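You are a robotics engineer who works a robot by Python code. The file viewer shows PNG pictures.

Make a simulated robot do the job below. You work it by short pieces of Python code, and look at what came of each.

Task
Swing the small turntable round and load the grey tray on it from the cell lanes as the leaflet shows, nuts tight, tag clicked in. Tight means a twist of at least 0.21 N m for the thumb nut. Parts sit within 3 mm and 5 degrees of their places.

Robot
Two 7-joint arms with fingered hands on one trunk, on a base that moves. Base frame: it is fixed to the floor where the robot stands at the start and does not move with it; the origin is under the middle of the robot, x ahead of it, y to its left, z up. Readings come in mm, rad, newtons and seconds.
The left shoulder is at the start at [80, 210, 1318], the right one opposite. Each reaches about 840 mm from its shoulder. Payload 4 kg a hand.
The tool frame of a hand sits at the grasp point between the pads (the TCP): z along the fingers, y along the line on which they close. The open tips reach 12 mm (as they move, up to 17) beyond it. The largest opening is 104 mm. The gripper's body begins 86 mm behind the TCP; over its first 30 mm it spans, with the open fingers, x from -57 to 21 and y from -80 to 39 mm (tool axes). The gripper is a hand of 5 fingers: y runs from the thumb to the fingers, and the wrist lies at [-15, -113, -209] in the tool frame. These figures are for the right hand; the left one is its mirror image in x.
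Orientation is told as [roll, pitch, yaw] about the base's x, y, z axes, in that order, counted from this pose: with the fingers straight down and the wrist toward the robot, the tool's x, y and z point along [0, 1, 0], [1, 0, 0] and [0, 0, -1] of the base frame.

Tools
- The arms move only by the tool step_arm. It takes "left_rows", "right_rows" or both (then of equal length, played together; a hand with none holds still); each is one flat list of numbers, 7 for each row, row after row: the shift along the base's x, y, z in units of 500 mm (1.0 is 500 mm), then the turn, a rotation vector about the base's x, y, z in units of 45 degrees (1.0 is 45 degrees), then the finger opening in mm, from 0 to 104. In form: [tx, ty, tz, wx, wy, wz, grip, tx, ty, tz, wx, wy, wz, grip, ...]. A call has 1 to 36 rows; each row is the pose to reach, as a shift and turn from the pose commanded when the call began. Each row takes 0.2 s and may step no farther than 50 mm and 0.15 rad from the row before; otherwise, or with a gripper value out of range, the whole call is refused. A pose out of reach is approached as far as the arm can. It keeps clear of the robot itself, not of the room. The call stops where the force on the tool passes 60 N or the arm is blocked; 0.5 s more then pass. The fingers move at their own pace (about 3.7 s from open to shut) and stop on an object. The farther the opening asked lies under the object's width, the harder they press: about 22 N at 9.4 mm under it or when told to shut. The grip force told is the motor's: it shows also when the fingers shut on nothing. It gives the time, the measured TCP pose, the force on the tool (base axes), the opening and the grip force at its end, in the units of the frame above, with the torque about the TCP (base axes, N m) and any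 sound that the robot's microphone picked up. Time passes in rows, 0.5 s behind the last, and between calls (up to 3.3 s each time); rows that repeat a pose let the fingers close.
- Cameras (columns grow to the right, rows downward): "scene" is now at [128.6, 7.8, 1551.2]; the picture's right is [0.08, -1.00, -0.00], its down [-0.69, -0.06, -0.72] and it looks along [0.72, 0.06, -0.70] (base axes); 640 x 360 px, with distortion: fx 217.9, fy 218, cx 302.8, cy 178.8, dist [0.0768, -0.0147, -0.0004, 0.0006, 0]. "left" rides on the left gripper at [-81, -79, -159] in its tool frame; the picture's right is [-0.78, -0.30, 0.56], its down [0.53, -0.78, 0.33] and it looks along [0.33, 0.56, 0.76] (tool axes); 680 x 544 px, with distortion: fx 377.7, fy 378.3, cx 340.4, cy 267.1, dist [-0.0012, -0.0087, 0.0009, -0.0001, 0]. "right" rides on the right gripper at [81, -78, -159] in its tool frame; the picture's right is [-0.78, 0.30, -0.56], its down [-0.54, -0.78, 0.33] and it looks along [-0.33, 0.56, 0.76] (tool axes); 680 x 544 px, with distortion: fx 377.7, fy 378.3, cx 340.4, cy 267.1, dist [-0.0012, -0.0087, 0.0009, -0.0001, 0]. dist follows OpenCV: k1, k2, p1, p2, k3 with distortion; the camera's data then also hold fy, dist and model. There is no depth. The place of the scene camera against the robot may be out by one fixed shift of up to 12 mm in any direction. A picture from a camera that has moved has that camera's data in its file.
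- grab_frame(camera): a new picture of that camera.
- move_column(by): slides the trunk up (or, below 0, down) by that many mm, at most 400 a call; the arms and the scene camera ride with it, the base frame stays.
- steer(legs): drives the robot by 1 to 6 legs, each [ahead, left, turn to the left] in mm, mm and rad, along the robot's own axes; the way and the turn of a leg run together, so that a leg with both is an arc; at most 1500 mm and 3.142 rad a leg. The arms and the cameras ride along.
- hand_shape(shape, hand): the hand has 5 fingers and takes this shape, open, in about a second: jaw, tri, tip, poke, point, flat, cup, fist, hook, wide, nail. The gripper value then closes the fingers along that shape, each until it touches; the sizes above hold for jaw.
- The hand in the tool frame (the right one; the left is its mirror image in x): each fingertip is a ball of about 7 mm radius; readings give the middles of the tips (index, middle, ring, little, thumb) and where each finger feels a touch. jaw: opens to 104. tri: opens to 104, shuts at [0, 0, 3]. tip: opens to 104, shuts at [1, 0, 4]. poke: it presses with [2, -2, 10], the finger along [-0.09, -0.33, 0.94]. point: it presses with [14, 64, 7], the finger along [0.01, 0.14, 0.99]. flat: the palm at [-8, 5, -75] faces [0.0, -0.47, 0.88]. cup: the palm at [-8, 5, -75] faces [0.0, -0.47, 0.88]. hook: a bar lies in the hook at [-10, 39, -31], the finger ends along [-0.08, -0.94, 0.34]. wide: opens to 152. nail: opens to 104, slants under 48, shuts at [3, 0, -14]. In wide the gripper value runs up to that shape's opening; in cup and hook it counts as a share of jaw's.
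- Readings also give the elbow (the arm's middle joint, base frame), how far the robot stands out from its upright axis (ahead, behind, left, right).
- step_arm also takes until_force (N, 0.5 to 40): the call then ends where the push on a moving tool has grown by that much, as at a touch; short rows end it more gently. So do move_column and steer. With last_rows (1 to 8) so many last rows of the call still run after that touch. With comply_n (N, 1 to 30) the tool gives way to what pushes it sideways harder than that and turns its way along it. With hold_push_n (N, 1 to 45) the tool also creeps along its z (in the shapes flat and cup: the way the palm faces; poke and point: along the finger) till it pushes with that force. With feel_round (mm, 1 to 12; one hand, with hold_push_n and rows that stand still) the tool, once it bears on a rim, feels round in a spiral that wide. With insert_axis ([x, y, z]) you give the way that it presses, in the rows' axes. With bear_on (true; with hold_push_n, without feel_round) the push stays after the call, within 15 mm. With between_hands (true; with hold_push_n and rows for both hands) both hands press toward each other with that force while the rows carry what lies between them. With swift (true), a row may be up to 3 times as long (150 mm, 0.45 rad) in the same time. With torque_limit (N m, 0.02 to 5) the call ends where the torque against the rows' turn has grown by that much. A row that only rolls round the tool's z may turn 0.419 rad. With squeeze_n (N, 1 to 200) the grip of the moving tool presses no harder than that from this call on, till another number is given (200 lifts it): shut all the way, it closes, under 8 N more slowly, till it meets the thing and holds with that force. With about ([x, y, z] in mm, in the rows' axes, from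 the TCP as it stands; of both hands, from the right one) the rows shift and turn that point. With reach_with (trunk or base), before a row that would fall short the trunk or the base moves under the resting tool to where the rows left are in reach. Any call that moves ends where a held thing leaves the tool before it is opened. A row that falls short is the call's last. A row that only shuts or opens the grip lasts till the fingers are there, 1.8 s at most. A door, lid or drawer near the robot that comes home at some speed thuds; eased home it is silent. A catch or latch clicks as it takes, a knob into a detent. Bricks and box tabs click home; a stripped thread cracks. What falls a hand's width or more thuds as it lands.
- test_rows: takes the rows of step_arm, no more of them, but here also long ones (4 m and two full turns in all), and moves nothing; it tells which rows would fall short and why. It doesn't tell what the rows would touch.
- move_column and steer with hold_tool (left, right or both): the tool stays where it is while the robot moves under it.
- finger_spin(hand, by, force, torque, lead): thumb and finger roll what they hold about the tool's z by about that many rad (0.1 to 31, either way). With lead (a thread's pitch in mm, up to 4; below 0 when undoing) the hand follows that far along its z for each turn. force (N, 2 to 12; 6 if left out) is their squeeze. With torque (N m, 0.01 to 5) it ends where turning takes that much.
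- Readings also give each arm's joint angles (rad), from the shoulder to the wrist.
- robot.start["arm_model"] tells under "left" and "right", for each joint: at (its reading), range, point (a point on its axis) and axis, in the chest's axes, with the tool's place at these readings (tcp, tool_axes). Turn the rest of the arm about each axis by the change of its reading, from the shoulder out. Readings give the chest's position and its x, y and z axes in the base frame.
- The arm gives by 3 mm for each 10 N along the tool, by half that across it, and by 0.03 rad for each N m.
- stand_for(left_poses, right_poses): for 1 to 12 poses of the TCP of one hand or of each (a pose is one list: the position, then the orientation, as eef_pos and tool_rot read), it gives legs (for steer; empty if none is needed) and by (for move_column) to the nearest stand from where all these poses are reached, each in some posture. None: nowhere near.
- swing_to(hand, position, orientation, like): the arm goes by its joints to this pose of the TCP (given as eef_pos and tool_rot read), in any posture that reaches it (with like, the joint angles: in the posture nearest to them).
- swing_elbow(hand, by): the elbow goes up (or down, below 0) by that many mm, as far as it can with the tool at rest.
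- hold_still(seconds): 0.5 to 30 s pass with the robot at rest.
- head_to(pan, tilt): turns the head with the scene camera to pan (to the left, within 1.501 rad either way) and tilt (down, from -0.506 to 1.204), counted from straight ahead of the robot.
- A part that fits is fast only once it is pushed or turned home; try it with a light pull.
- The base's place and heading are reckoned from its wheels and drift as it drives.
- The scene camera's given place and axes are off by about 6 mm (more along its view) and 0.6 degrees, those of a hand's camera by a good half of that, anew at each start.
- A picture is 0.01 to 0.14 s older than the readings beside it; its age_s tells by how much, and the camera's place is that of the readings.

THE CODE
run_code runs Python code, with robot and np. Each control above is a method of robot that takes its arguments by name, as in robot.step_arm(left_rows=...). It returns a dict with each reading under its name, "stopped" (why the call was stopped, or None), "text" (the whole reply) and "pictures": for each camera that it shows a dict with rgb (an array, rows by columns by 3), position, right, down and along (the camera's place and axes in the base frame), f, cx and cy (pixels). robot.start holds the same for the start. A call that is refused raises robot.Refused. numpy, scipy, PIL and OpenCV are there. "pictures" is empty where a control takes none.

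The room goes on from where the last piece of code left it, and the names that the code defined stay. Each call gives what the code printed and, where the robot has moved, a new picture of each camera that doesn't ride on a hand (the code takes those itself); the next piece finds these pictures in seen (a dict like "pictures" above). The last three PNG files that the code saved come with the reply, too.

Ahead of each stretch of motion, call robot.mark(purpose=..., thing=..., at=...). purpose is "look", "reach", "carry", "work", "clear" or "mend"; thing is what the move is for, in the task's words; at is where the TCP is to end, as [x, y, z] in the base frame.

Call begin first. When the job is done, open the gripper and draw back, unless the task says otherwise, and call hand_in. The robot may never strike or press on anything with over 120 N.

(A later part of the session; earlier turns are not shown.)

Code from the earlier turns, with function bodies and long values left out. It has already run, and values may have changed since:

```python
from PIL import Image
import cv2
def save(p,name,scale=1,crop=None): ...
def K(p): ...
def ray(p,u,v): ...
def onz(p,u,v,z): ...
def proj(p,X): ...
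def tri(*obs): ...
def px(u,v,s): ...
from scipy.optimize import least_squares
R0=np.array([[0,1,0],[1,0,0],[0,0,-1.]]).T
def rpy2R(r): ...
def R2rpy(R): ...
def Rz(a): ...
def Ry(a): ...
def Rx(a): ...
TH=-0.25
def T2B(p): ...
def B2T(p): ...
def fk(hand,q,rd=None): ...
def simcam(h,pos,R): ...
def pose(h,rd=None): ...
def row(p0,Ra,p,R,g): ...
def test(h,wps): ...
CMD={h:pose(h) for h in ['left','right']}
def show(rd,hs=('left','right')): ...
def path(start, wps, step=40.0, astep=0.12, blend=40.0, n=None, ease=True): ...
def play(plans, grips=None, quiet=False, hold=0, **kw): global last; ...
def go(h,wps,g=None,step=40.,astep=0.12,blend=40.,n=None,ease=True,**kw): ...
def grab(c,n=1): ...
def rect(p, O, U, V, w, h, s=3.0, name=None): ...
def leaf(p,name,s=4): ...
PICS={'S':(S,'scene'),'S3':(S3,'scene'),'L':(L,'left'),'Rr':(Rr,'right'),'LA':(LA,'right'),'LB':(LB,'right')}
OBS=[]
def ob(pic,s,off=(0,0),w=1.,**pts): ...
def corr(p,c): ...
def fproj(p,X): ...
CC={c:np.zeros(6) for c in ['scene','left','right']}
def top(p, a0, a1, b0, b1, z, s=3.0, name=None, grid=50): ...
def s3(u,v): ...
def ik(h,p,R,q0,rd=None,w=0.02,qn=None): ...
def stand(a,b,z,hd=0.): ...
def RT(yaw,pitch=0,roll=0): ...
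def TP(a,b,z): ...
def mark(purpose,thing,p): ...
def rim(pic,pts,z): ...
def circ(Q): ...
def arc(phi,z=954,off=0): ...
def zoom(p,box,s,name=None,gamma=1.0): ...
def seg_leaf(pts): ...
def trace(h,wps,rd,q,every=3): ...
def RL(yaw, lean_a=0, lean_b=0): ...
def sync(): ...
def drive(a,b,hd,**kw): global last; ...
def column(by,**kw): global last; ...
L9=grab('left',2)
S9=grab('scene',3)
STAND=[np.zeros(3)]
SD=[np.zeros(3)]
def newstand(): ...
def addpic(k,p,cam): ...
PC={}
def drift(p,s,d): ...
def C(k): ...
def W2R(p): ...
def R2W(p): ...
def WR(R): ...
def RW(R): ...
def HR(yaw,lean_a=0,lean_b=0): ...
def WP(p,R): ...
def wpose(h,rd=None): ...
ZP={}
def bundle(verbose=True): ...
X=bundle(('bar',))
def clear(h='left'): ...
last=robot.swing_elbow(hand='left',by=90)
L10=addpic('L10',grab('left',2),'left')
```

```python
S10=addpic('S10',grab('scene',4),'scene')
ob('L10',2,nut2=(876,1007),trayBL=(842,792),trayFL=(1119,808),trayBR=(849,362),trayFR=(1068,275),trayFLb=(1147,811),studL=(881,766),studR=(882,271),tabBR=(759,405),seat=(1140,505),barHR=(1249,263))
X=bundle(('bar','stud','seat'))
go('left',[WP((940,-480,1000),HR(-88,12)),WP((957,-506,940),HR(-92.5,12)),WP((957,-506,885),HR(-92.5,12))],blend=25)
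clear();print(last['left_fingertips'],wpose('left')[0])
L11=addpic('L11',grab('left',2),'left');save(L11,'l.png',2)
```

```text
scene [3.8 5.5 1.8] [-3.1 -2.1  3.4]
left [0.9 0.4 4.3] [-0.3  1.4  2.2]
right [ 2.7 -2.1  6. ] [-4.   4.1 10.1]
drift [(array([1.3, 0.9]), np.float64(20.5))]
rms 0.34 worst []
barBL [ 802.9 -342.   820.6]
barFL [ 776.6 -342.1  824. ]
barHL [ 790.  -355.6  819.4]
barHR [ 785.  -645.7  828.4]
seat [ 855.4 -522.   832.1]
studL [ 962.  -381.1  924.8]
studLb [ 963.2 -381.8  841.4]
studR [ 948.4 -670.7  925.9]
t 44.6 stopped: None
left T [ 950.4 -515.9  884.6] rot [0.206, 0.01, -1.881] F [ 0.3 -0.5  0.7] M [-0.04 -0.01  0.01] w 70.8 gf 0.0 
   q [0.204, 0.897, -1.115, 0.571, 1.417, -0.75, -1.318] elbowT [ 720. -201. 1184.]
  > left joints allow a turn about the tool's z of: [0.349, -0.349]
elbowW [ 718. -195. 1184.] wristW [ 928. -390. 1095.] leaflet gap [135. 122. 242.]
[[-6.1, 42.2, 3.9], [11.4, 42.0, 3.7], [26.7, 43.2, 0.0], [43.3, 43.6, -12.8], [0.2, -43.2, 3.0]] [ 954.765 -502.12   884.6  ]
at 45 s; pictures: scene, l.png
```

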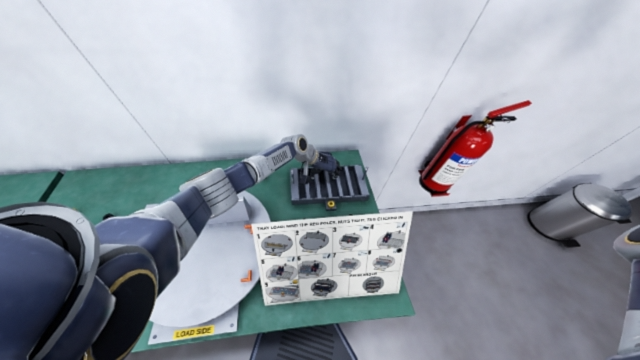

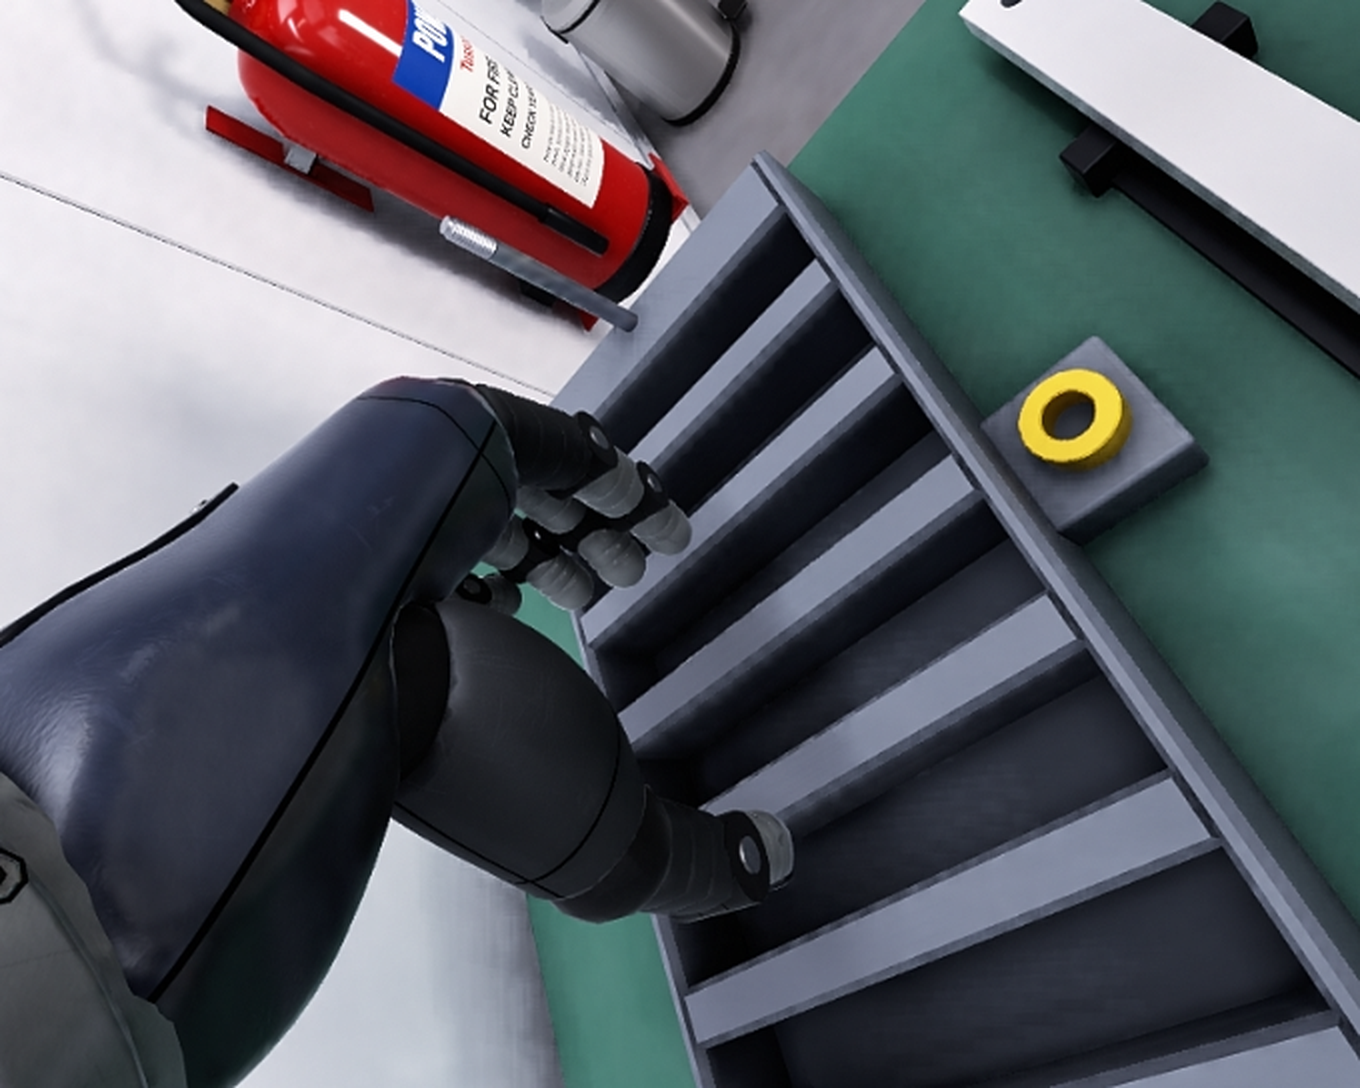

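```python
ob('L11',2,trayFR=(761,151),studR=(445,226),seat=(1070,416),r3a=(951,456),r3b=(974,488),r2a=(1048,594),r2b=(1078,638),r1a=(1173,777),r1b=(1214,838),r1c=(686,998),r1d=(695,1042),r4a=(876,347),r4b=(893,373),r5a=(815,260),r5b=(830,281))
ob('L10',2,r3a=(1080,500),r3b=(1082,520),r2a=(1086,575),r2b=(1088,596),r1a=(1093,657),r1b=(1095,680),r1c=(850,674),r1d=(850,691),r4a=(1073,428),r4b=(1075,447),r5a=(1067,363),r5b=(1068,380))
ob('L9',2,r3a=(1193,456),r3b=(1180,471),r2a=(1142,512),r2b=(1128,527),r1a=(1087,568),r1b=(1072,584),r1c=(913,445),r1d=(901,457),r4a=(1250,397),r4b=(1235,413),r5a=(1307,340),r5b=(1291,356))
X=bundle(('r','stud','seat','tray'))
def tipsview(k,h='left',s=3,box=(200,150,460,480),name='a.png',extra=()):
    p=corr(PICS[k][0],CC[h]);im=zoom(PICS[k][0],box,s,None,.8).copy();pt,Rt=pose(h)
    for t in list(last[h+'_fingertips']):
        Xw=pt+Rt@np.array(t);uv=fproj(p,Xw)[0];rad=7*p['f']/np.linalg.norm(Xw-p['position'])*s
        cv2.circle(im,(int((uv[0]-box[0]+.5)*s),int((uv[1]-box[1]+.5)*s)),int(rad),(255,0,0),1)
    Image.fromarray(im).save(name)
tipsview('L11')
top(C('L11'),860,1060,-640,-420,839,4,'b.png',10);
```

```text
scene [3.  5.5 2.1] [-3.6 -2.4  2.9]
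left [-0.9  0.5  4.4] [-2.6  3.   2.1]
right [ 2.  -2.6  6.1] [-4.3  3.6  9.3]
drift [(array([1.3, 0.3]), np.float64(20.3))]
rms 0.36 worst [('R6', 'trayFR', 1.5)]
r1a [ 885.3 -440.6  843.5]
r1b [ 886.2 -428.7  842.3]
r1c [1033.1 -447.1  841.7]
r1d [1033.1 -436.1  843.2]
r2a [ 883.9 -484.8  840.7]
r2b [ 884.  -472.6  842.4]
r3a [ 882.  -527.4  842.5]
r3b [ 882.2 -516.1  842.6]
r4a [ 880.6 -573.1  839.9]
r4b [ 880.9 -560.6  841.4]
r5a [ 878.5 -615.6  841.2]
r5b [ 878.8 -603.2  842.2]
seat [ 855.8 -521.2  831. ]
studL [ 962.7 -380.4  923.9]
studLb [ 963.6 -380.9  840.6]
studR [ 950.  -671.3  924.4]
trayBL [1042.7 -374.7  839.1]
trayBLb [1042.9 -374.4  802.8]
trayBR [1028.8 -683.6  840.1]
trayFL [ 885.1 -367.2  839.3]
trayFLb [ 883.2 -368.   802.4]
trayFR [ 870.4 -676.5  840.2]
trayFRb [ 868.3 -672.3  805.3]
at 45 s; pictures: a.png, b.png
```

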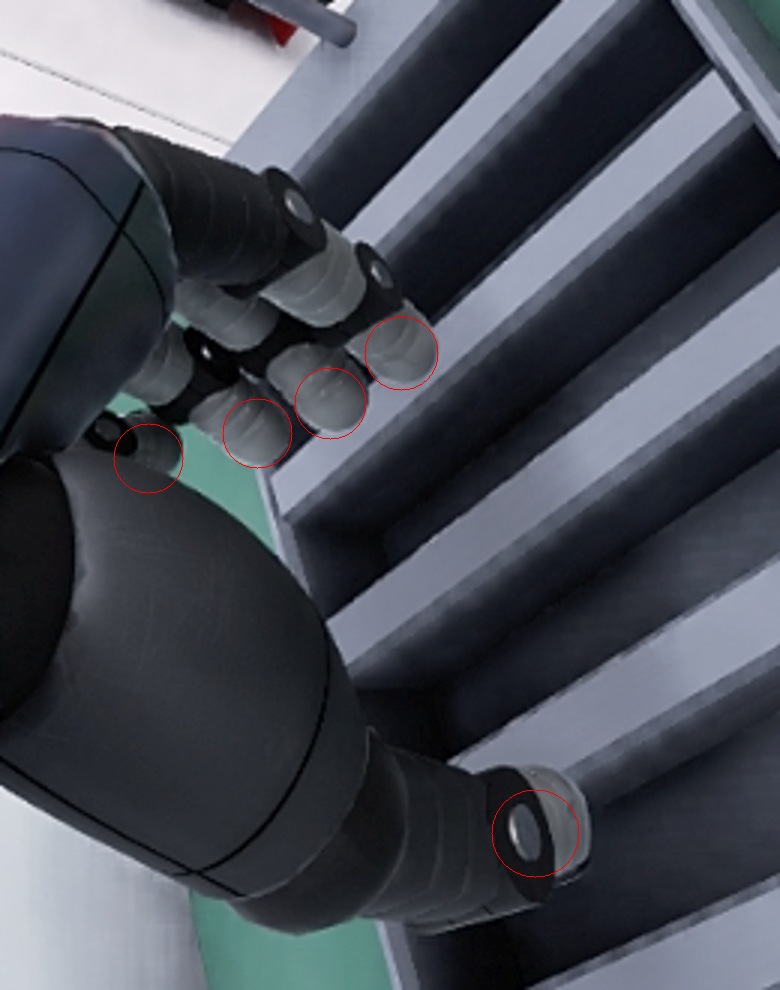

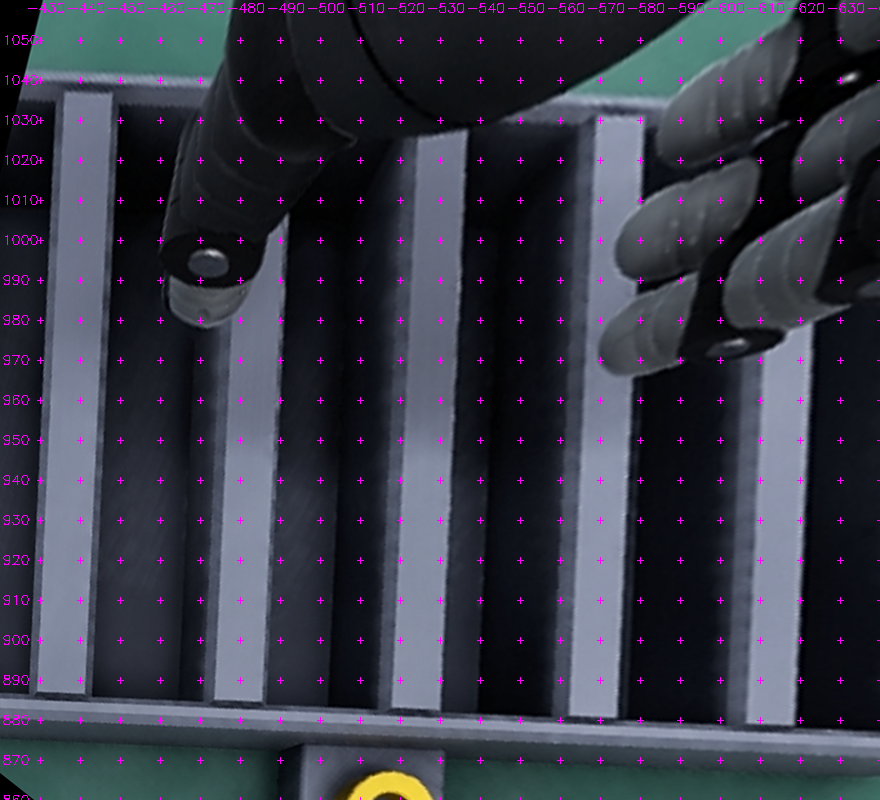

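```python
def show(rd,hs=('left','right')):
    print('t',rd['t'],'stopped:',rd['stopped'])
    for h in hs:
        p,R=wpose(h,rd);Rw=Rz(-TH+SD[-1][2])
        print(h,'W',p.round(1),'rpy',np.degrees(R2rpy(R)).round(1),'F',(Rw@rd[h+'_wrist_force']).round(1),'M',(Rw@rd[h+'_ft_torque']).round(2),'w',rd[h+'_width'],'gf',rd[h+'_grip_force'],'q',np.round(rd[h+'_joint angles'],2))
    known=('t:','left_eef','left_tool','left_wrist_force:','left_ft','left_width','left_grip','left_shape','left_fingertips','left_joint','left_elbow','right_eef','right_tool','right_wrist_force:','right_ft','right_width','right_grip','right_shape','right_fingertips','right_joint','right_elbow','trunk travel','robot x','stands out','chest','head pan','left joints allow','right joints allow')
    for l in rd['text'].split('\n'):
        if not l.startswith(known): print('  >',l)
sync()
go('left',[WP((952,-503.5,862),HR(-92.7,12))],step=10)
go('left',[WP((952,-503.5,827),HR(-92.7,12))],step=5,ease=False,until_force=6)
clear()
L12=addpic('L12',grab('left',2),'left');save(L12,'l.png',1.5)
```

```text
t 46.0 stopped: None
left W [ 953.4 -503.2  861.6] rpy [ 11.9   0.6 -92.7] F [-0.6 -0.1 -0.3] M [-0.03  0.02 -0.02] w 70.8 gf 0.1 q [ 0.14  0.88 -1.06  0.45  1.48 -0.72 -1.44]
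t 48.1 stopped: None
left W [ 955.  -504.9  827.8] rpy [ 11.9   0.3 -92.8] F [0.3 1.5 2.8] M [-0.08  0.03  0.06] w 70.5 gf 0.0 q [-0.02  0.91 -0.91  0.16  1.62 -0.69 -1.71]
  > left_touch: [-, [11.1, 59.7, -7.1], -, -, -]
elbowW [ 709. -247. 1185.] wristW [ 929. -391. 1039.] leaflet gap [118. 107. 242.]
at 48 s; pictures: scene, l.png
```

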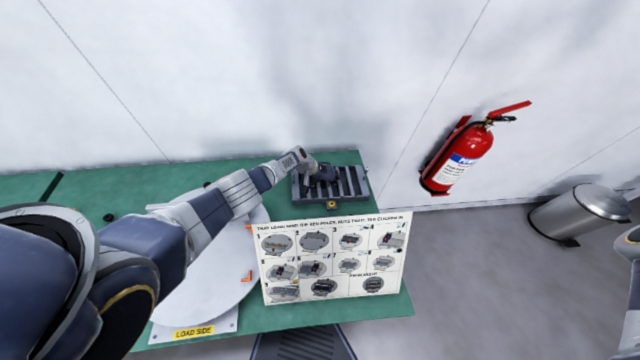

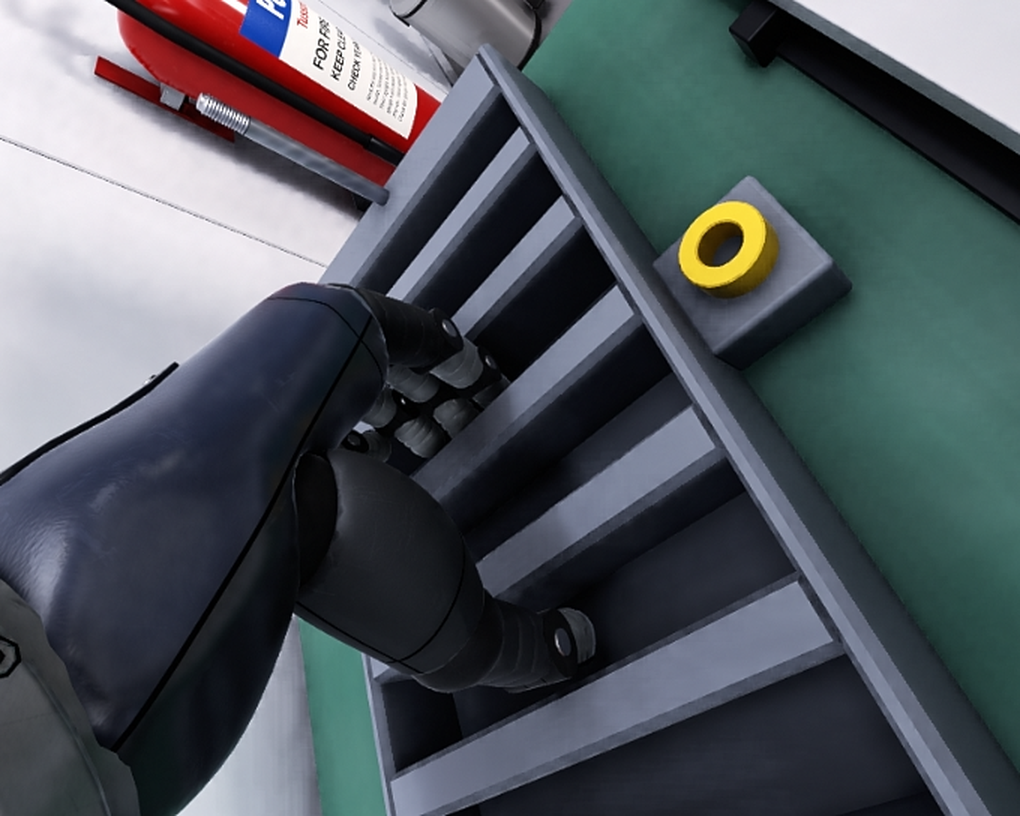

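```python
def grip(h,g,n=2,**kw): return play({h:[CMD[h]]*n},{h:g},**kw)
def rel(h,d,R=None):
    p,Rc=CMD[h];return p+WR(np.array(d,float)),(Rc if R is None else WR(R@RW(Rc)))
grip('left',44,3)
print(last['left_fingertips'])
mark('carry','grey tray',W2R((695,-39,882)))
go('left',[rel('left',(-4,2,40))],step=10,hold=3)
print(last['left_fingertips'])
L13=addpic('L13',grab('left',2),'left');save(L13,'l.png',2)
```

```text
t 49.9 stopped: None
left W [ 952.7 -506.   828.6] rpy [ 11.9   0.7 -92.9] F [-1.1 -0.7  0.9] M [ 0.04  0.02 -0.04] w 50.6 gf 17.2 q [-0.02  0.91 -0.91  0.16  1.62 -0.69 -1.71]
  > left_mean force: [-0.11, -0.52, 0.03]
  > left_touch: [[-5.7, 30.9, 4.3], [10.2, 29.7, 4.4], [28.2, 29.9, -0.1], -, [0.1, -30.3, 3.4]]
  > right_mean force: [0.05, -0.09, 0.07]
[[-6.6, 33.9, 4.3], [11.6, 34.7, 4.2], [27.7, 34.9, 0.0], [43.8, 29.9, -13.3], [-0.4, -35.5, 3.3]]
t 52.2 stopped: None
left W [ 950.3 -503.6  866.4] rpy [ 12.    0.6 -92.9] F [ 0.2  0.4 -7.3] M [ 0.15  0.03 -0.02] w 51.3 gf 17.4 q [ 0.19  0.88 -1.12  0.53  1.46 -0.72 -1.37]
  > left_mean force: [0.21, -0.22, -7.39]
  > left_touch: [[-6.4, 28.3, 3.9], [11.1, 29.7, 4.2], [26.7, 29.6, 0.0], -, [-0.1, -30.1, 3.1]]
  > right_mean force: [-0.07, 0.21, -0.21]
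[[-6.6, 33.9, 4.3], [11.1, 33.8, 4.5], [26.6, 35.1, 1.7], [43.8, 29.9, -13.3], [-0.4, -35.5, 3.3]]
at 52 s; pictures: scene, l.png
```

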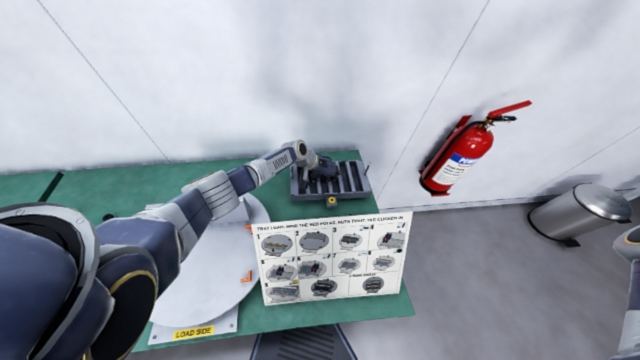

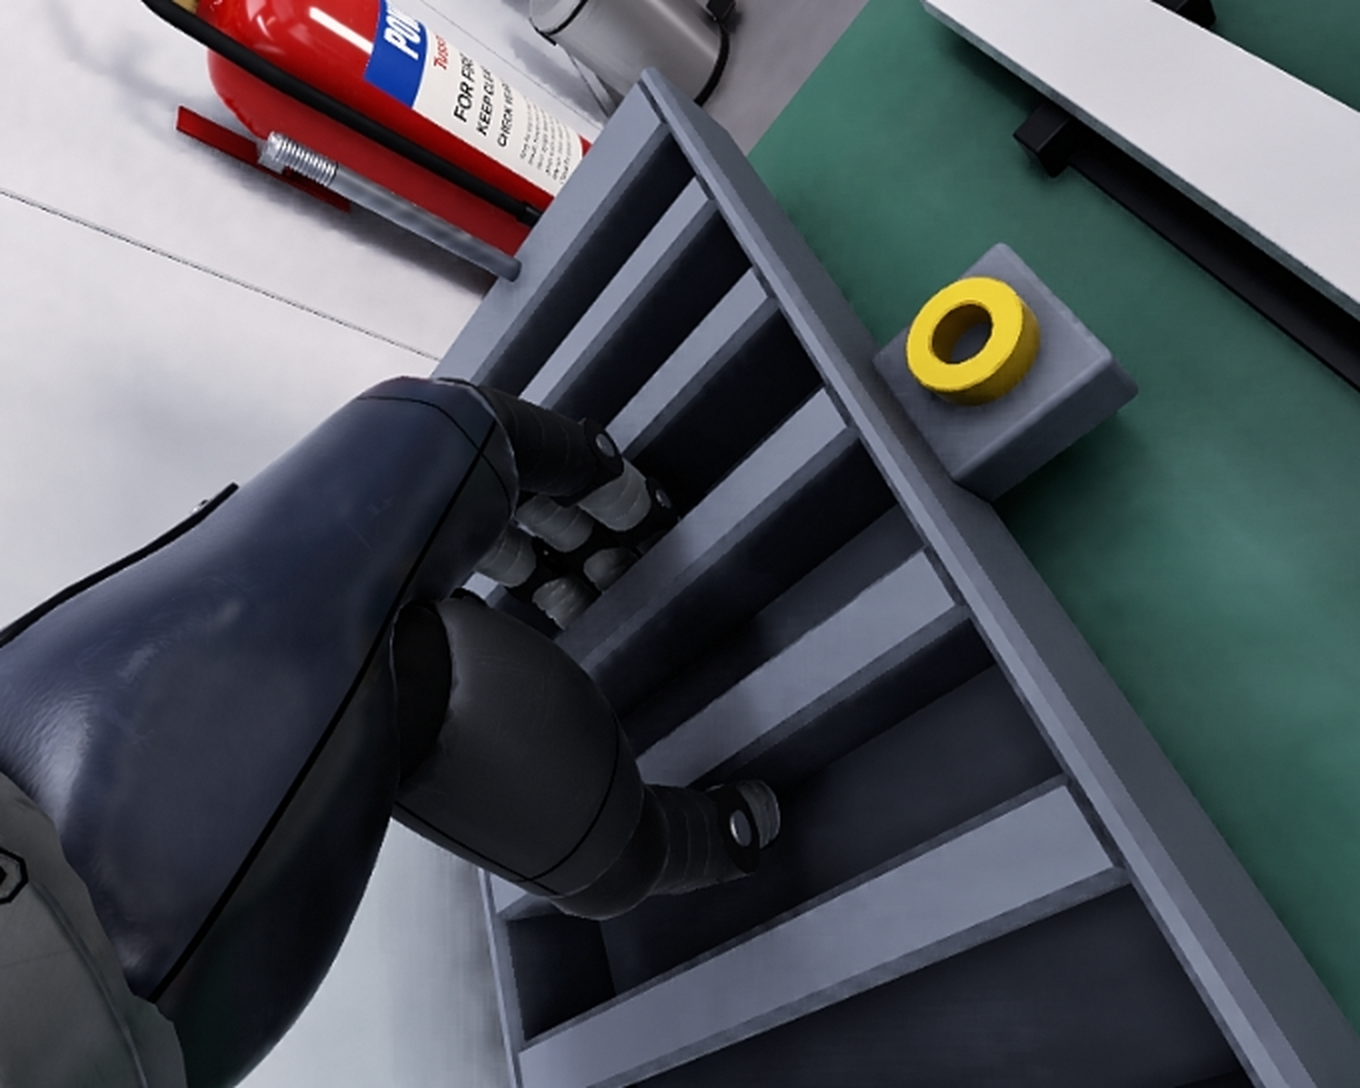

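```python
go('left',[WP((945,-495,950),HR(-92.5,12)),WP((925,-450,1070),HR(-100,12))],g=30,step=28,blend=30)
clear()
q0=np.array(last['left_joint angles'])
poses={'tray':((690,-39,882),RL(-90,12)),
 'L1far':((774,447,898),RL(0)),'L1near':((665,447,898),RL(0)),'L2far':((774,292,898),RL(0)),
 'L2near180':((665,292,898),RL(-179)),'L2mid180':((720,292,898),RL(-179)),'L2near180up':((665,292,1060),RL(-179)),
 's1':((697,49,955),RL(90)),'s2':((697,5,955),RL(90)),'s2up':((697,5,1070),RL(90)),'s3':((697,-39,955),RL(-90)),'s3up':((697,-39,1070),RL(-90)),'s6':((697,-170,955),RL(-90))}
def seed(R):
    y=R2rpy(R)[2]-TH
    y=(y+np.pi+.2)%(2*np.pi)-np.pi-.2
    return np.array([0.2,0.5,-0.3*np.sign(-y),1.2,-0.4*y,-1.5,0.8*y])
for st in [(330,-100,1420,0),(330,-50,1420,0),(330,0,1420,0),(330,-50,1460,0),(330,0,1400,-0.17),(300,0,1400,0),(330,50,1440,0)]:
    rd=stand(*st);out=[]
    for n,(p,R) in poses.items():
        q,e=ik('left',T2B(p),R,seed(R),rd,w=0.005)
        out.append('%s %s(%.1f,%.1f)'%(n,'ok' if e<.003 else 'NO%.2f'%e,q[3],q[5]))
    print(st,' '.join(out))
```

```text
t 54.8 stopped: None
left W [ 925.1 -450.9 1071. ] rpy [  11.8    2.2 -100.3] F [ 0.1  0.1 -6.3] M [0.16 0.   0.  ] w 49.8 gf 22.2 q [ 0.59  1.09 -1.23  1.25  1.36 -1.17 -0.97]
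  > left_touch: [[-5.8, 29.0, 4.1], [10.4, 28.9, 3.6], [26.9, 29.3, 0.2], -, [0.5, -30.3, 3.3]]
elbowW [ 742.  -97. 1234.] wristW [ 914. -339. 1284.] leaflet gap [237. 225. 279.]
(330, -100, 1420, 0) tray ok(1.5,-1.2) L1far ok(0.8,-1.1) L1near ok(1.1,-1.3) L2far ok(1.3,-1.0) L2near180 ok(1.0,-1.6) L2mid180 NO0.08(0.8,-1.5) L2near180up ok(1.4,-2.0) s1 ok(1.5,-2.0) s2 ok(1.4,-2.0) s2up ok(1.7,-2.0) s3 ok(1.6,-1.5) s3up ok(1.8,-1.8) s6 ok(1.4,-1.3)
(330, -50, 1420, 0) tray ok(1.4,-1.1) L1far ok(1.0,-1.1) L1near ok(1.3,-1.3) L2far ok(1.4,-0.9) L2near180 ok(1.1,-1.9) L2mid180 ok(0.8,-1.7) L2near180up ok(1.5,-2.0) s1 ok(1.4,-2.0) s2 ok(1.3,-2.0) s2up ok(1.5,-2.0) s3 ok(1.5,-1.4) s3up ok(1.8,-1.7) s6 ok(1.3,-1.2)
(330, 0, 1420, 0) tray ok(1.4,-1.0) L1far ok(1.2,-1.1) L1near ok(1.4,-1.2) L2far ok(1.5,-0.9) L2near180 ok(1.1,-2.0) L2mid180 ok(0.8,-1.9) L2near180up NO0.27(1.7,-2.0) s1 ok(1.3,-2.0) s2 ok(1.1,-2.0) s2up ok(1.4,-2.0) s3 ok(1.5,-1.3) s3up ok(1.7,-1.6) s6 ok(1.2,-1.1)
(330, -50, 1460, 0) tray ok(1.3,-1.0) L1far ok(0.9,-1.0) L1near ok(1.1,-1.2) L2far ok(1.3,-0.8) L2near180 ok(0.9,-1.7) L2mid180 NO0.04(0.6,-1.5) L2near180up ok(1.4,-2.0) s1 ok(1.3,-1.9) s2 ok(1.1,-1.9) s2up ok(1.5,-2.0) s3 ok(1.4,-1.3) s3up ok(1.7,-1.6) s6 ok(1.2,-1.1)
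(330, 0, 1400, -0.17) tray ok(1.6,-1.0) L1far ok(1.3,-1.2) L1near ok(1.5,-1.3) L2far ok(1.6,-0.9) L2near180 ok(1.3,-2.0) L2mid180 ok(1.1,-2.0) L2near180up NO0.10(1.7,-2.0) s1 ok(1.4,-2.0) s2 ok(1.3,-2.0) s2up ok(1.5,-2.0) s3 ok(1.7,-1.4) s3up ok(1.9,-1.7) s6 ok(1.4,-1.2)
(300, 0, 1400, 0) tray ok(1.4,-1.0) L1far ok(1.2,-1.1) L1near ok(1.4,-1.2) L2far ok(1.5,-0.9) L2near180 ok(1.1,-2.0) L2mid180 ok(0.7,-1.9) L2near180up ok(1.4,-2.0) s1 ok(1.2,-2.0) s2 ok(1.1,-2.0) s2up ok(1.3,-2.0) s3 ok(1.4,-1.4) s3up ok(1.6,-1.7) s6 ok(1.1,-1.2)
(330, 50, 1440, 0) tray ok(1.2,-0.8) L1far ok(1.3,-0.9) L1near ok(1.5,-1.0) L2far ok(1.5,-0.8) L2near180 ok(1.1,-2.0) L2mid180 ok(0.8,-1.9) L2near180up ok(1.5,-2.0) s1 ok(1.0,-2.0) s2 ok(0.8,-1.9) s2up ok(1.1,-2.0) s3 ok(1.3,-1.2) s3up ok(1.6,-1.5) s6 ok(0.9,-1.0)
at 55 s; pictures: scene
```

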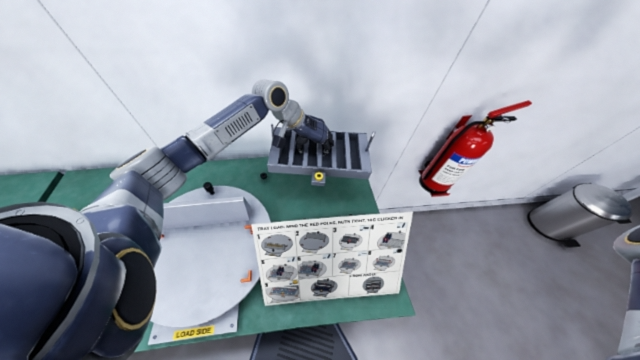

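```python
def virt(st,p,R):
    a,b,z,hd=st;x,y,t=last['robot x, y, heading'];M=Rz(t-hd)
    return M@(np.array(p,float)-[a,b,z])+[x,y,last['chest position'][2]],M@R
def cellpath(a,b,yaw,sb):
    return [((a-20,b-60,1010),HR((yaw-90)/2,8)),((a,b,950),HR(yaw)),((a,b,897),HR(yaw)),((a,b,950),HR(yaw)),((a-10,b-20,1020),HR(yaw,10 if yaw<-90 else 0)),((690,120,1070),HR((yaw-90)/2,8)),((697,sb,1060),HR(-90)),((697,sb,950),HR(-90))]
for st in [(330,-50,1420,0),(330,0,1420,0),(330,50,1420,0),(330,0,1400,0),(320,50,1400,0),(330,100,1420,0),(310,50,1420,-.15),(310,100,1420,-.15)]:
    print(st)
    for nm,cs in dict(L2n=(665,292,-180,49),L2m=(720,292,-180,5),L1f=(774,447,0,-39),L2f=(774,292,-180,-126),L1n=(665,447,-180,-170)).items():
        t=test('left',[virt(st,*w) for w in [((690,-39,1000),HR(-90,12)),((690,-39,882),HR(-90,12)),((690,-39,1000),HR(-90,12))]+cellpath(*cs)])
        print('  ',nm,t.split('\n')[0][:230])
```

```text
(330, -50, 1420, 0)
   L2n every row is in reach
   L2m every row is in reach
   L1f every row is in reach
   L2f left hand would fall short: row 6, 7 (row 6: joint 7 at its end (1 is at the shoulder); short by 53.0 mm and 0.0 rad; another posture of the arm reaches the last pose; with reach_with the robot looks for a place from which the row
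   L1n left hand would fall short: row 5, 6, 7, 8 (row 5: joint 7 at its end (1 is at the shoulder); short by 31.0 mm and 0.279 rad; another posture of the arm reaches the last pose; with reach_with the robot looks for a place from which
(330, 0, 1420, 0)
   L2n every row is in reach
   L2m every row is in reach
   L1f every row is in reach
   L2f every row is in reach
   L1n left hand would fall short: row 5, 6, 7 (row 5: joint 7 at its end (1 is at the shoulder); short by 9.0 mm and 0.087 rad; another posture of the arm reaches the last pose; with reach_with the robot looks for a place from which the
(330, 50, 1420, 0)
   L2n every row is in reach
   L2m every row is in reach
   L1f every row is in reach
   L2f every row is in reach
   L1n every row is in reach
(330, 0, 1400, 0)
   L2n every row is in reach
   L2m every row is in reach
   L1f every row is in reach
   L2f every row is in reach
   L1n left hand would fall short: row 5, 6, 7 (row 5: joint 7 at its end (1 is at the shoulder); short by 6.0 mm and 0.052 rad; another posture of the arm reaches the last pose; with reach_with the robot looks for a place from which the
(320, 50, 1400, 0)
   L2n every row is in reach
   L2m every row is in reach
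   L1f every row is in reach
   L2f every row is in reach
   L1n every row is in reach
(330, 100, 1420, 0)
   L2n every row is in reach
   L2m every row is in reach
   L1f every row is in reach
   L2f every row is in reach
   L1n every row is in reach
(310, 50, 1420, -0.15)
   L2n every row is in reach
   L2m every row is in reach
   L1f every row is in reach
   L2f every row is in reach
   L1n left hand would fall short: row 6 (row 6: joint 7 at its end (1 is at the shoulder); short by 5.0 mm and 0.0 rad; another posture of the arm reaches the last pose; with reach_with the robot looks for a place from which the rows ar
(310, 100, 1420, -0.15)
   L2n every row is in reach
   L2m every row is in reach
   L1f every row is in reach
   L2f every row is in reach
   L1n every row is in reach
at 55 s; pictures: scene
```

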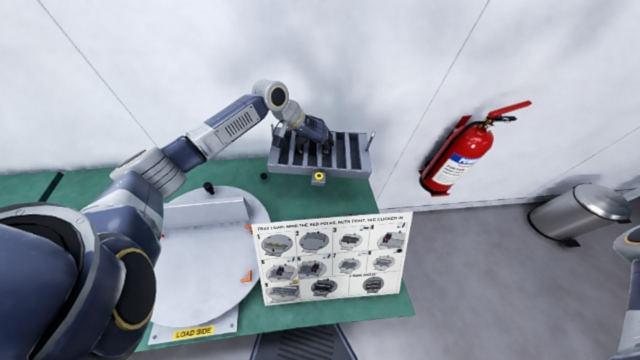

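```python
def drive(a,b,hd,**kw):
    global last
    x,y,t=last['robot x, y, heading'];g=W2R((a,b,0))[:2];d=Rz(-t)[:2,:2]@(g-[x,y]);th=TH+hd-SD[-1][2]-t
    M=np.array([[np.sin(th)/th,-(1-np.cos(th))/th],[(1-np.cos(th))/th,np.sin(th)/th]]) if abs(th)>1e-4 else np.eye(2)
    v=np.linalg.solve(M,d)
    last=robot.steer(legs=[[float(v[0]),float(v[1]),float(th)]],**kw);sync();show(last)
    x,y,t=last['robot x, y, heading'];w=T2B(R2W((x,y,0)));print('base W',R2W((x,y,0)).round(1),round(t-TH+SD[-1][2],4),'chest z',last['chest position'][2])
    STAND.append(np.array([x,y,0.]));SD.append(np.array([w[0]-x,w[1]-y,SD[-1][2]]))
drive(325,70,0)
column(40)
last=robot.head_to(pan=0.0,tilt=1.1)
sync()
L14=addpic('L14',grab('left',2),'left');save(L14,'l.png',2)
S14=addpic('S14',grab('scene',4),'scene');save(S14,'s.png',3)
```

```text
t 57.9 stopped: None
left W [ 914.2  177.6 1070.8] rpy [ 11.8   2.2 -79.8] F [ 0.2 -0.  -6.5] M [ 0.12  0.04 -0.01] w 49.7 gf 22.2 q [ 0.59  1.09 -1.23  1.25  1.36 -1.17 -0.97]
right W [ 930.3 -578.5 1209.3] rpy [ -0.1   0.1 -29.8] F [-1.5  0.7  0.9] M [ 0.04 -0.01  0.03] w 0.0 gf 0.2 q [ 0.73  1.4   0.15  0.48  0.02 -1.26 -0.29]
  > left_touch: [[-5.9, 28.6, 4.3], [11.1, 29.1, 4.1], [27.5, 29.1, 0.5], -, [-0.9, -29.3, 2.0]]
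base W [326.9  70.    0. ] 0.0013 chest z 1379.5
chest [348.8, -17.1, 1419.2] None [-794.0, 46.0]
at 60 s; pictures: scene, l.png, s.png
```

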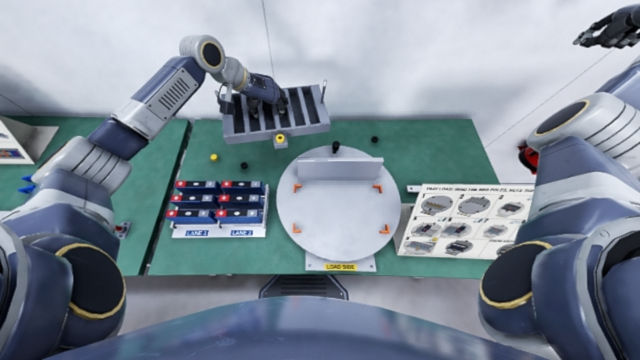

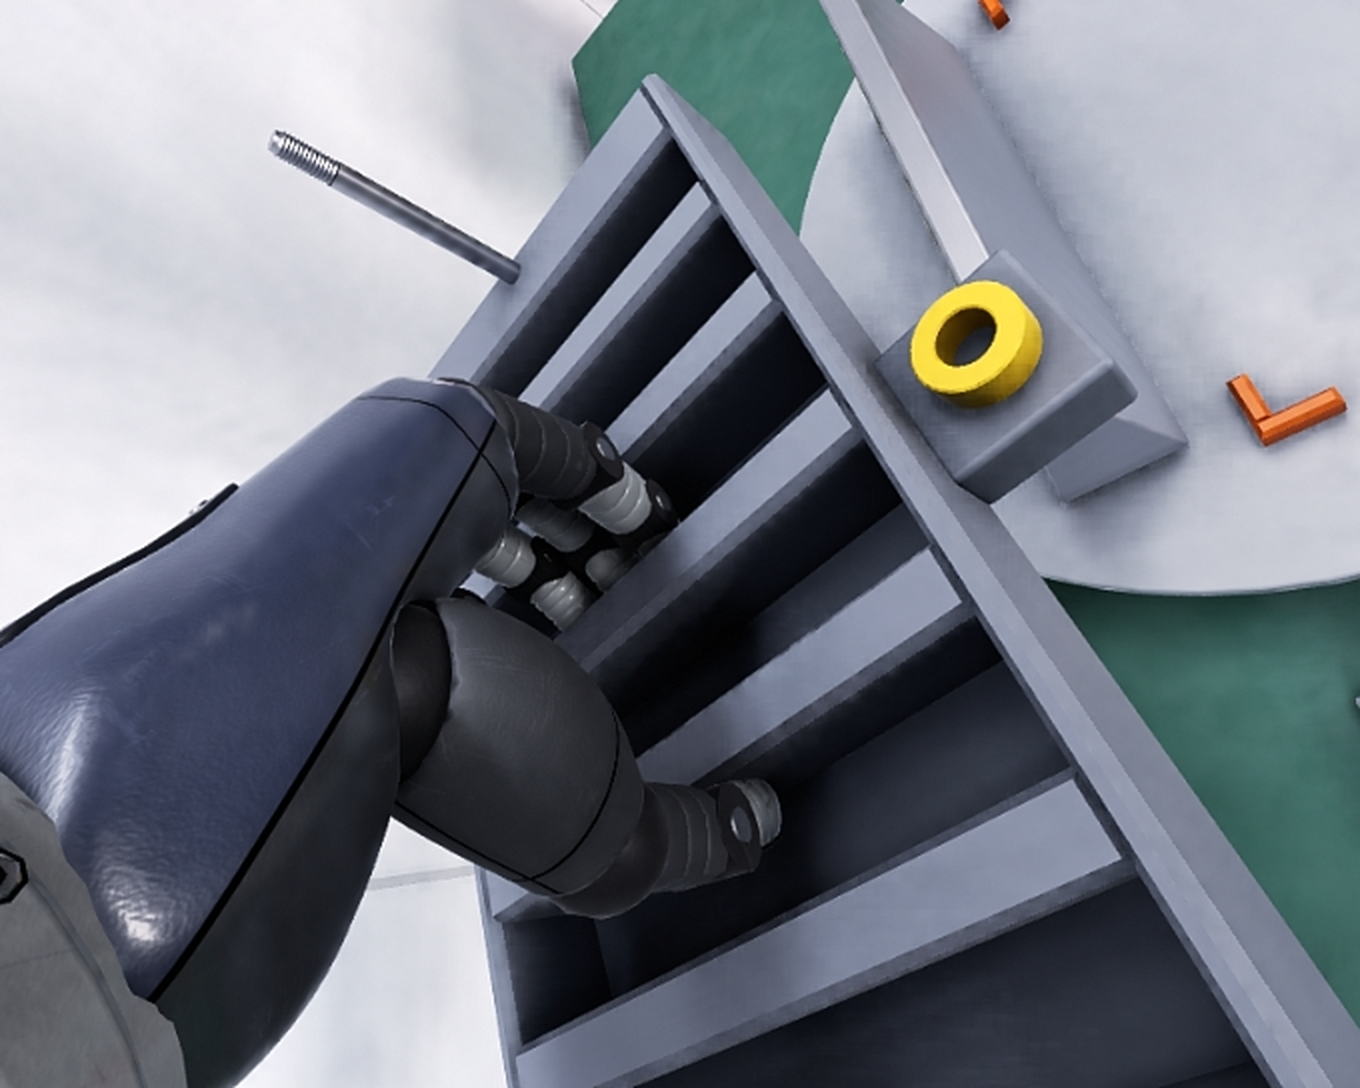

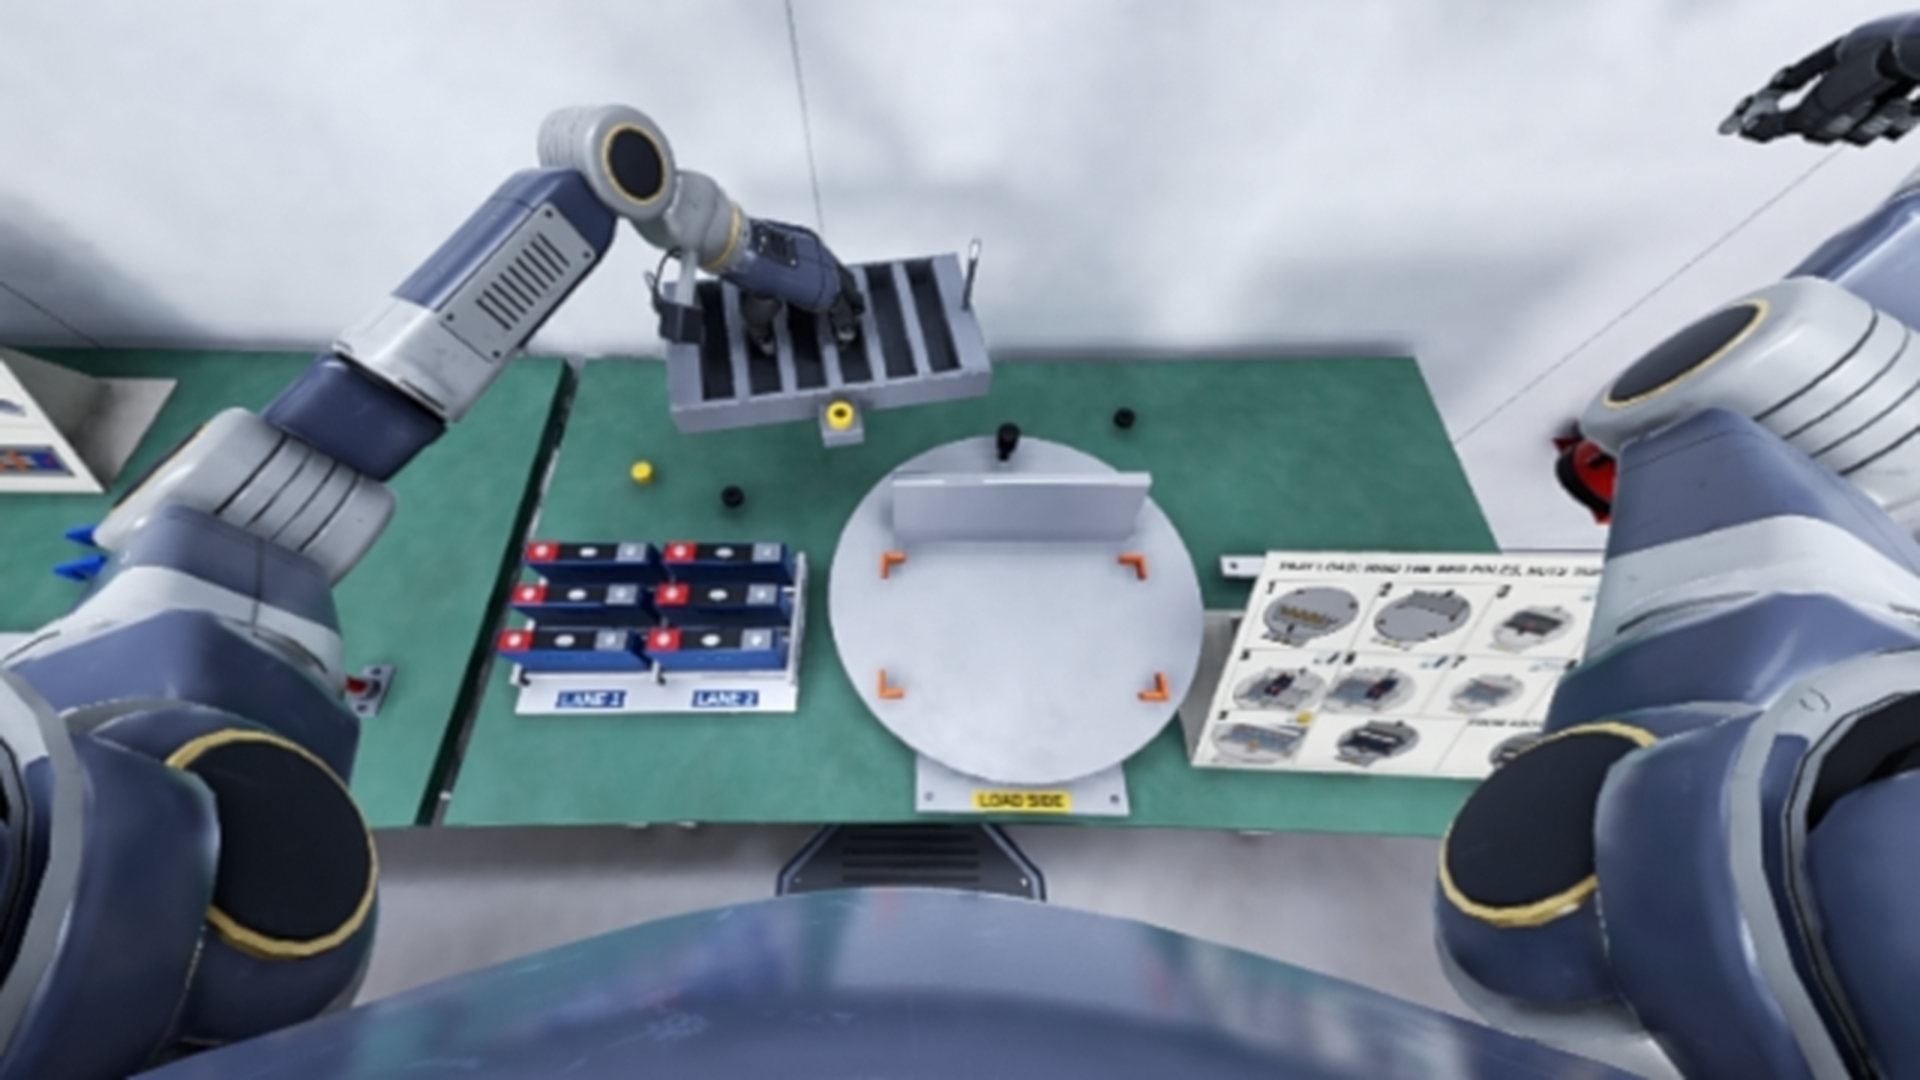

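```python
ob('S14',3,laneFR=(796,712),baseL=(916,811),baseR=(1129,814),scrL=(929,796),scrR=(1115,799),leafBL=(1192,766),leafTL=(1268,551),tabBR=(1414,357),tabBL=(584,360),barHL=(1234,566),v2a=(711,640),v2b=(718,594),v2c=(724,552),p2a=(760,639),p2b=(764,593),p2c=(767,551))
ob('L14',2,tabBR=(571,63))
X=bundle(('v2','barH'))
go('left',[WP((770,70,1075),HR(-88,12)),WP((700,10,1020),HR(-90,12))],step=28)
L15=addpic('L15',grab('left',2),'left');save(L15,'l.png',2)
```

```text
scene [2.6 5.4 1.7] [-3.4 -2.1  2.7]
left [-1.   0.4  4. ] [-2.6  2.9  2. ]
right [ 2.  -2.9  6. ] [-4.5  3.9  9.5]
drift [(array([1.3, 0.2]), np.float64(20.1)), (array([-7. ,  0.9]), np.float64(19.2))]
rms 0.35 worst [('R6', 'trayFR', 1.5)]
barHL [ 789.5 -355.2  824.5]
barHR [ 785.  -643.9  830.2]
v2a [665.5 293.  901.7]
v2b [721.8 293.8 899.8]
v2c [775.8 292.7 900.8]
t 63.4 stopped: None
left W [ 700.2   12.7 1021.2] rpy [ 11.9  -0.3 -89.9] F [-0.6 -0.3 -6.8] M [ 0.15  0.03 -0.01] w 49.7 gf 21.9 q [ 0.6   0.67 -1.64  1.75  0.79 -1.   -0.53]
  > left_touch: [[-6.6, 29.8, 3.9], [11.2, 29.8, 4.0], [26.8, 28.7, -0.1], -, [0.3, -30.8, 3.0]]
at 63 s; pictures: scene, l.png
```

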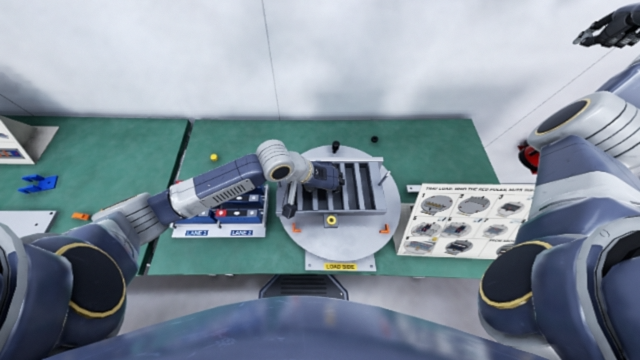

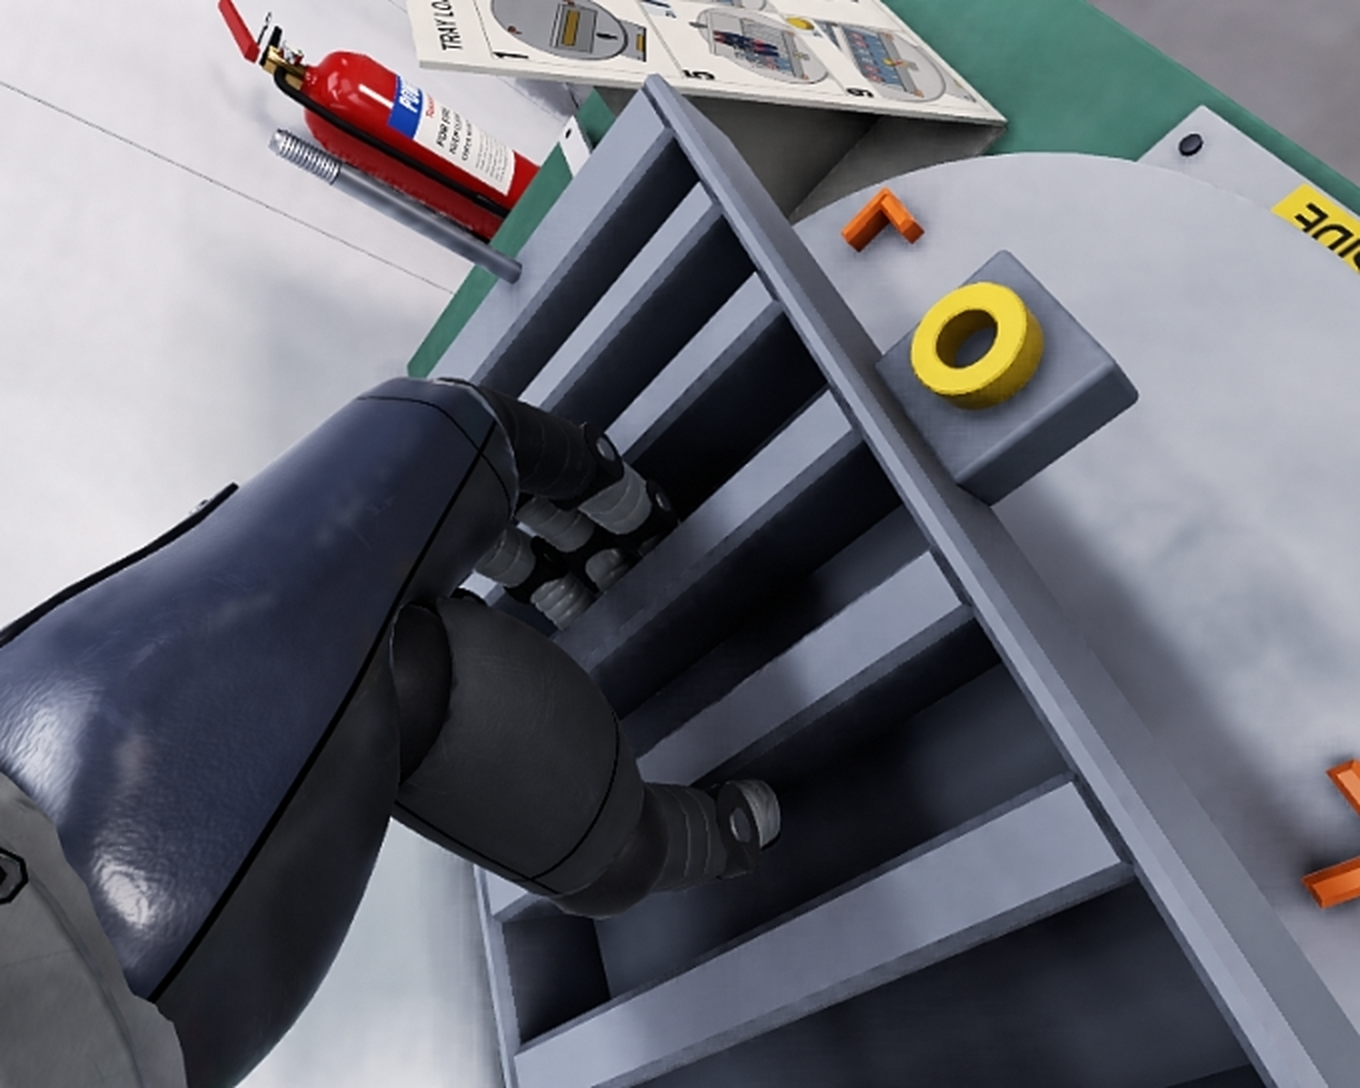

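```python
ob('L15',2,baseR=(1203,105),scrR=(1190,144),leafBL=(1008,122),leafTL=(417,62),tabBR=(406,370))
X=bundle(('base','scr'))
a=zoom(L14,(590,170,680,240),8);b=zoom(L15,(400,75,490,145),8)
c=top(C('L14'),740,830,40,130,868,8,None,10)[:560];d=top(C('L15'),580,670,-250,-160,868,8,None,10)[100:660]
c=top(C('L14'),740,810,40,130,868,8,None,10);d=top(C('L15'),590,660,-250,-160,868,8,None,10)
e=top(C('L15'),590,660,40,130,868,8,None,10);f=top(C('L9'),740,810,-250,-160,868,8,None,10)
Image.fromarray(np.vstack([np.hstack([a,b]),np.hstack([c,f]),np.hstack([e,d])])).save('a.png')
```

```text
scene [2.  6.  1.9] [-2.7 -2.3  2.7]
left [-1.3  0.5  4.8] [-1.8  3.1  2.2]
right [ 1.6 -3.1  5.9] [-4.3  3.8  9.5]
drift [(array([1.2, 0.6]), np.float64(20.8)), (array([-6.8, -0.5]), np.float64(18.5))]
rms 0.36 worst [('R6', 'trayFR', 1.5)]
baseL [494.   60.4 806.6]
baseR [ 491.8 -178.   807.2]
scrL [508.4  46.4 810.7]
scrR [ 506.3 -163.1  810.8]
at 63 s; pictures: a.png
```

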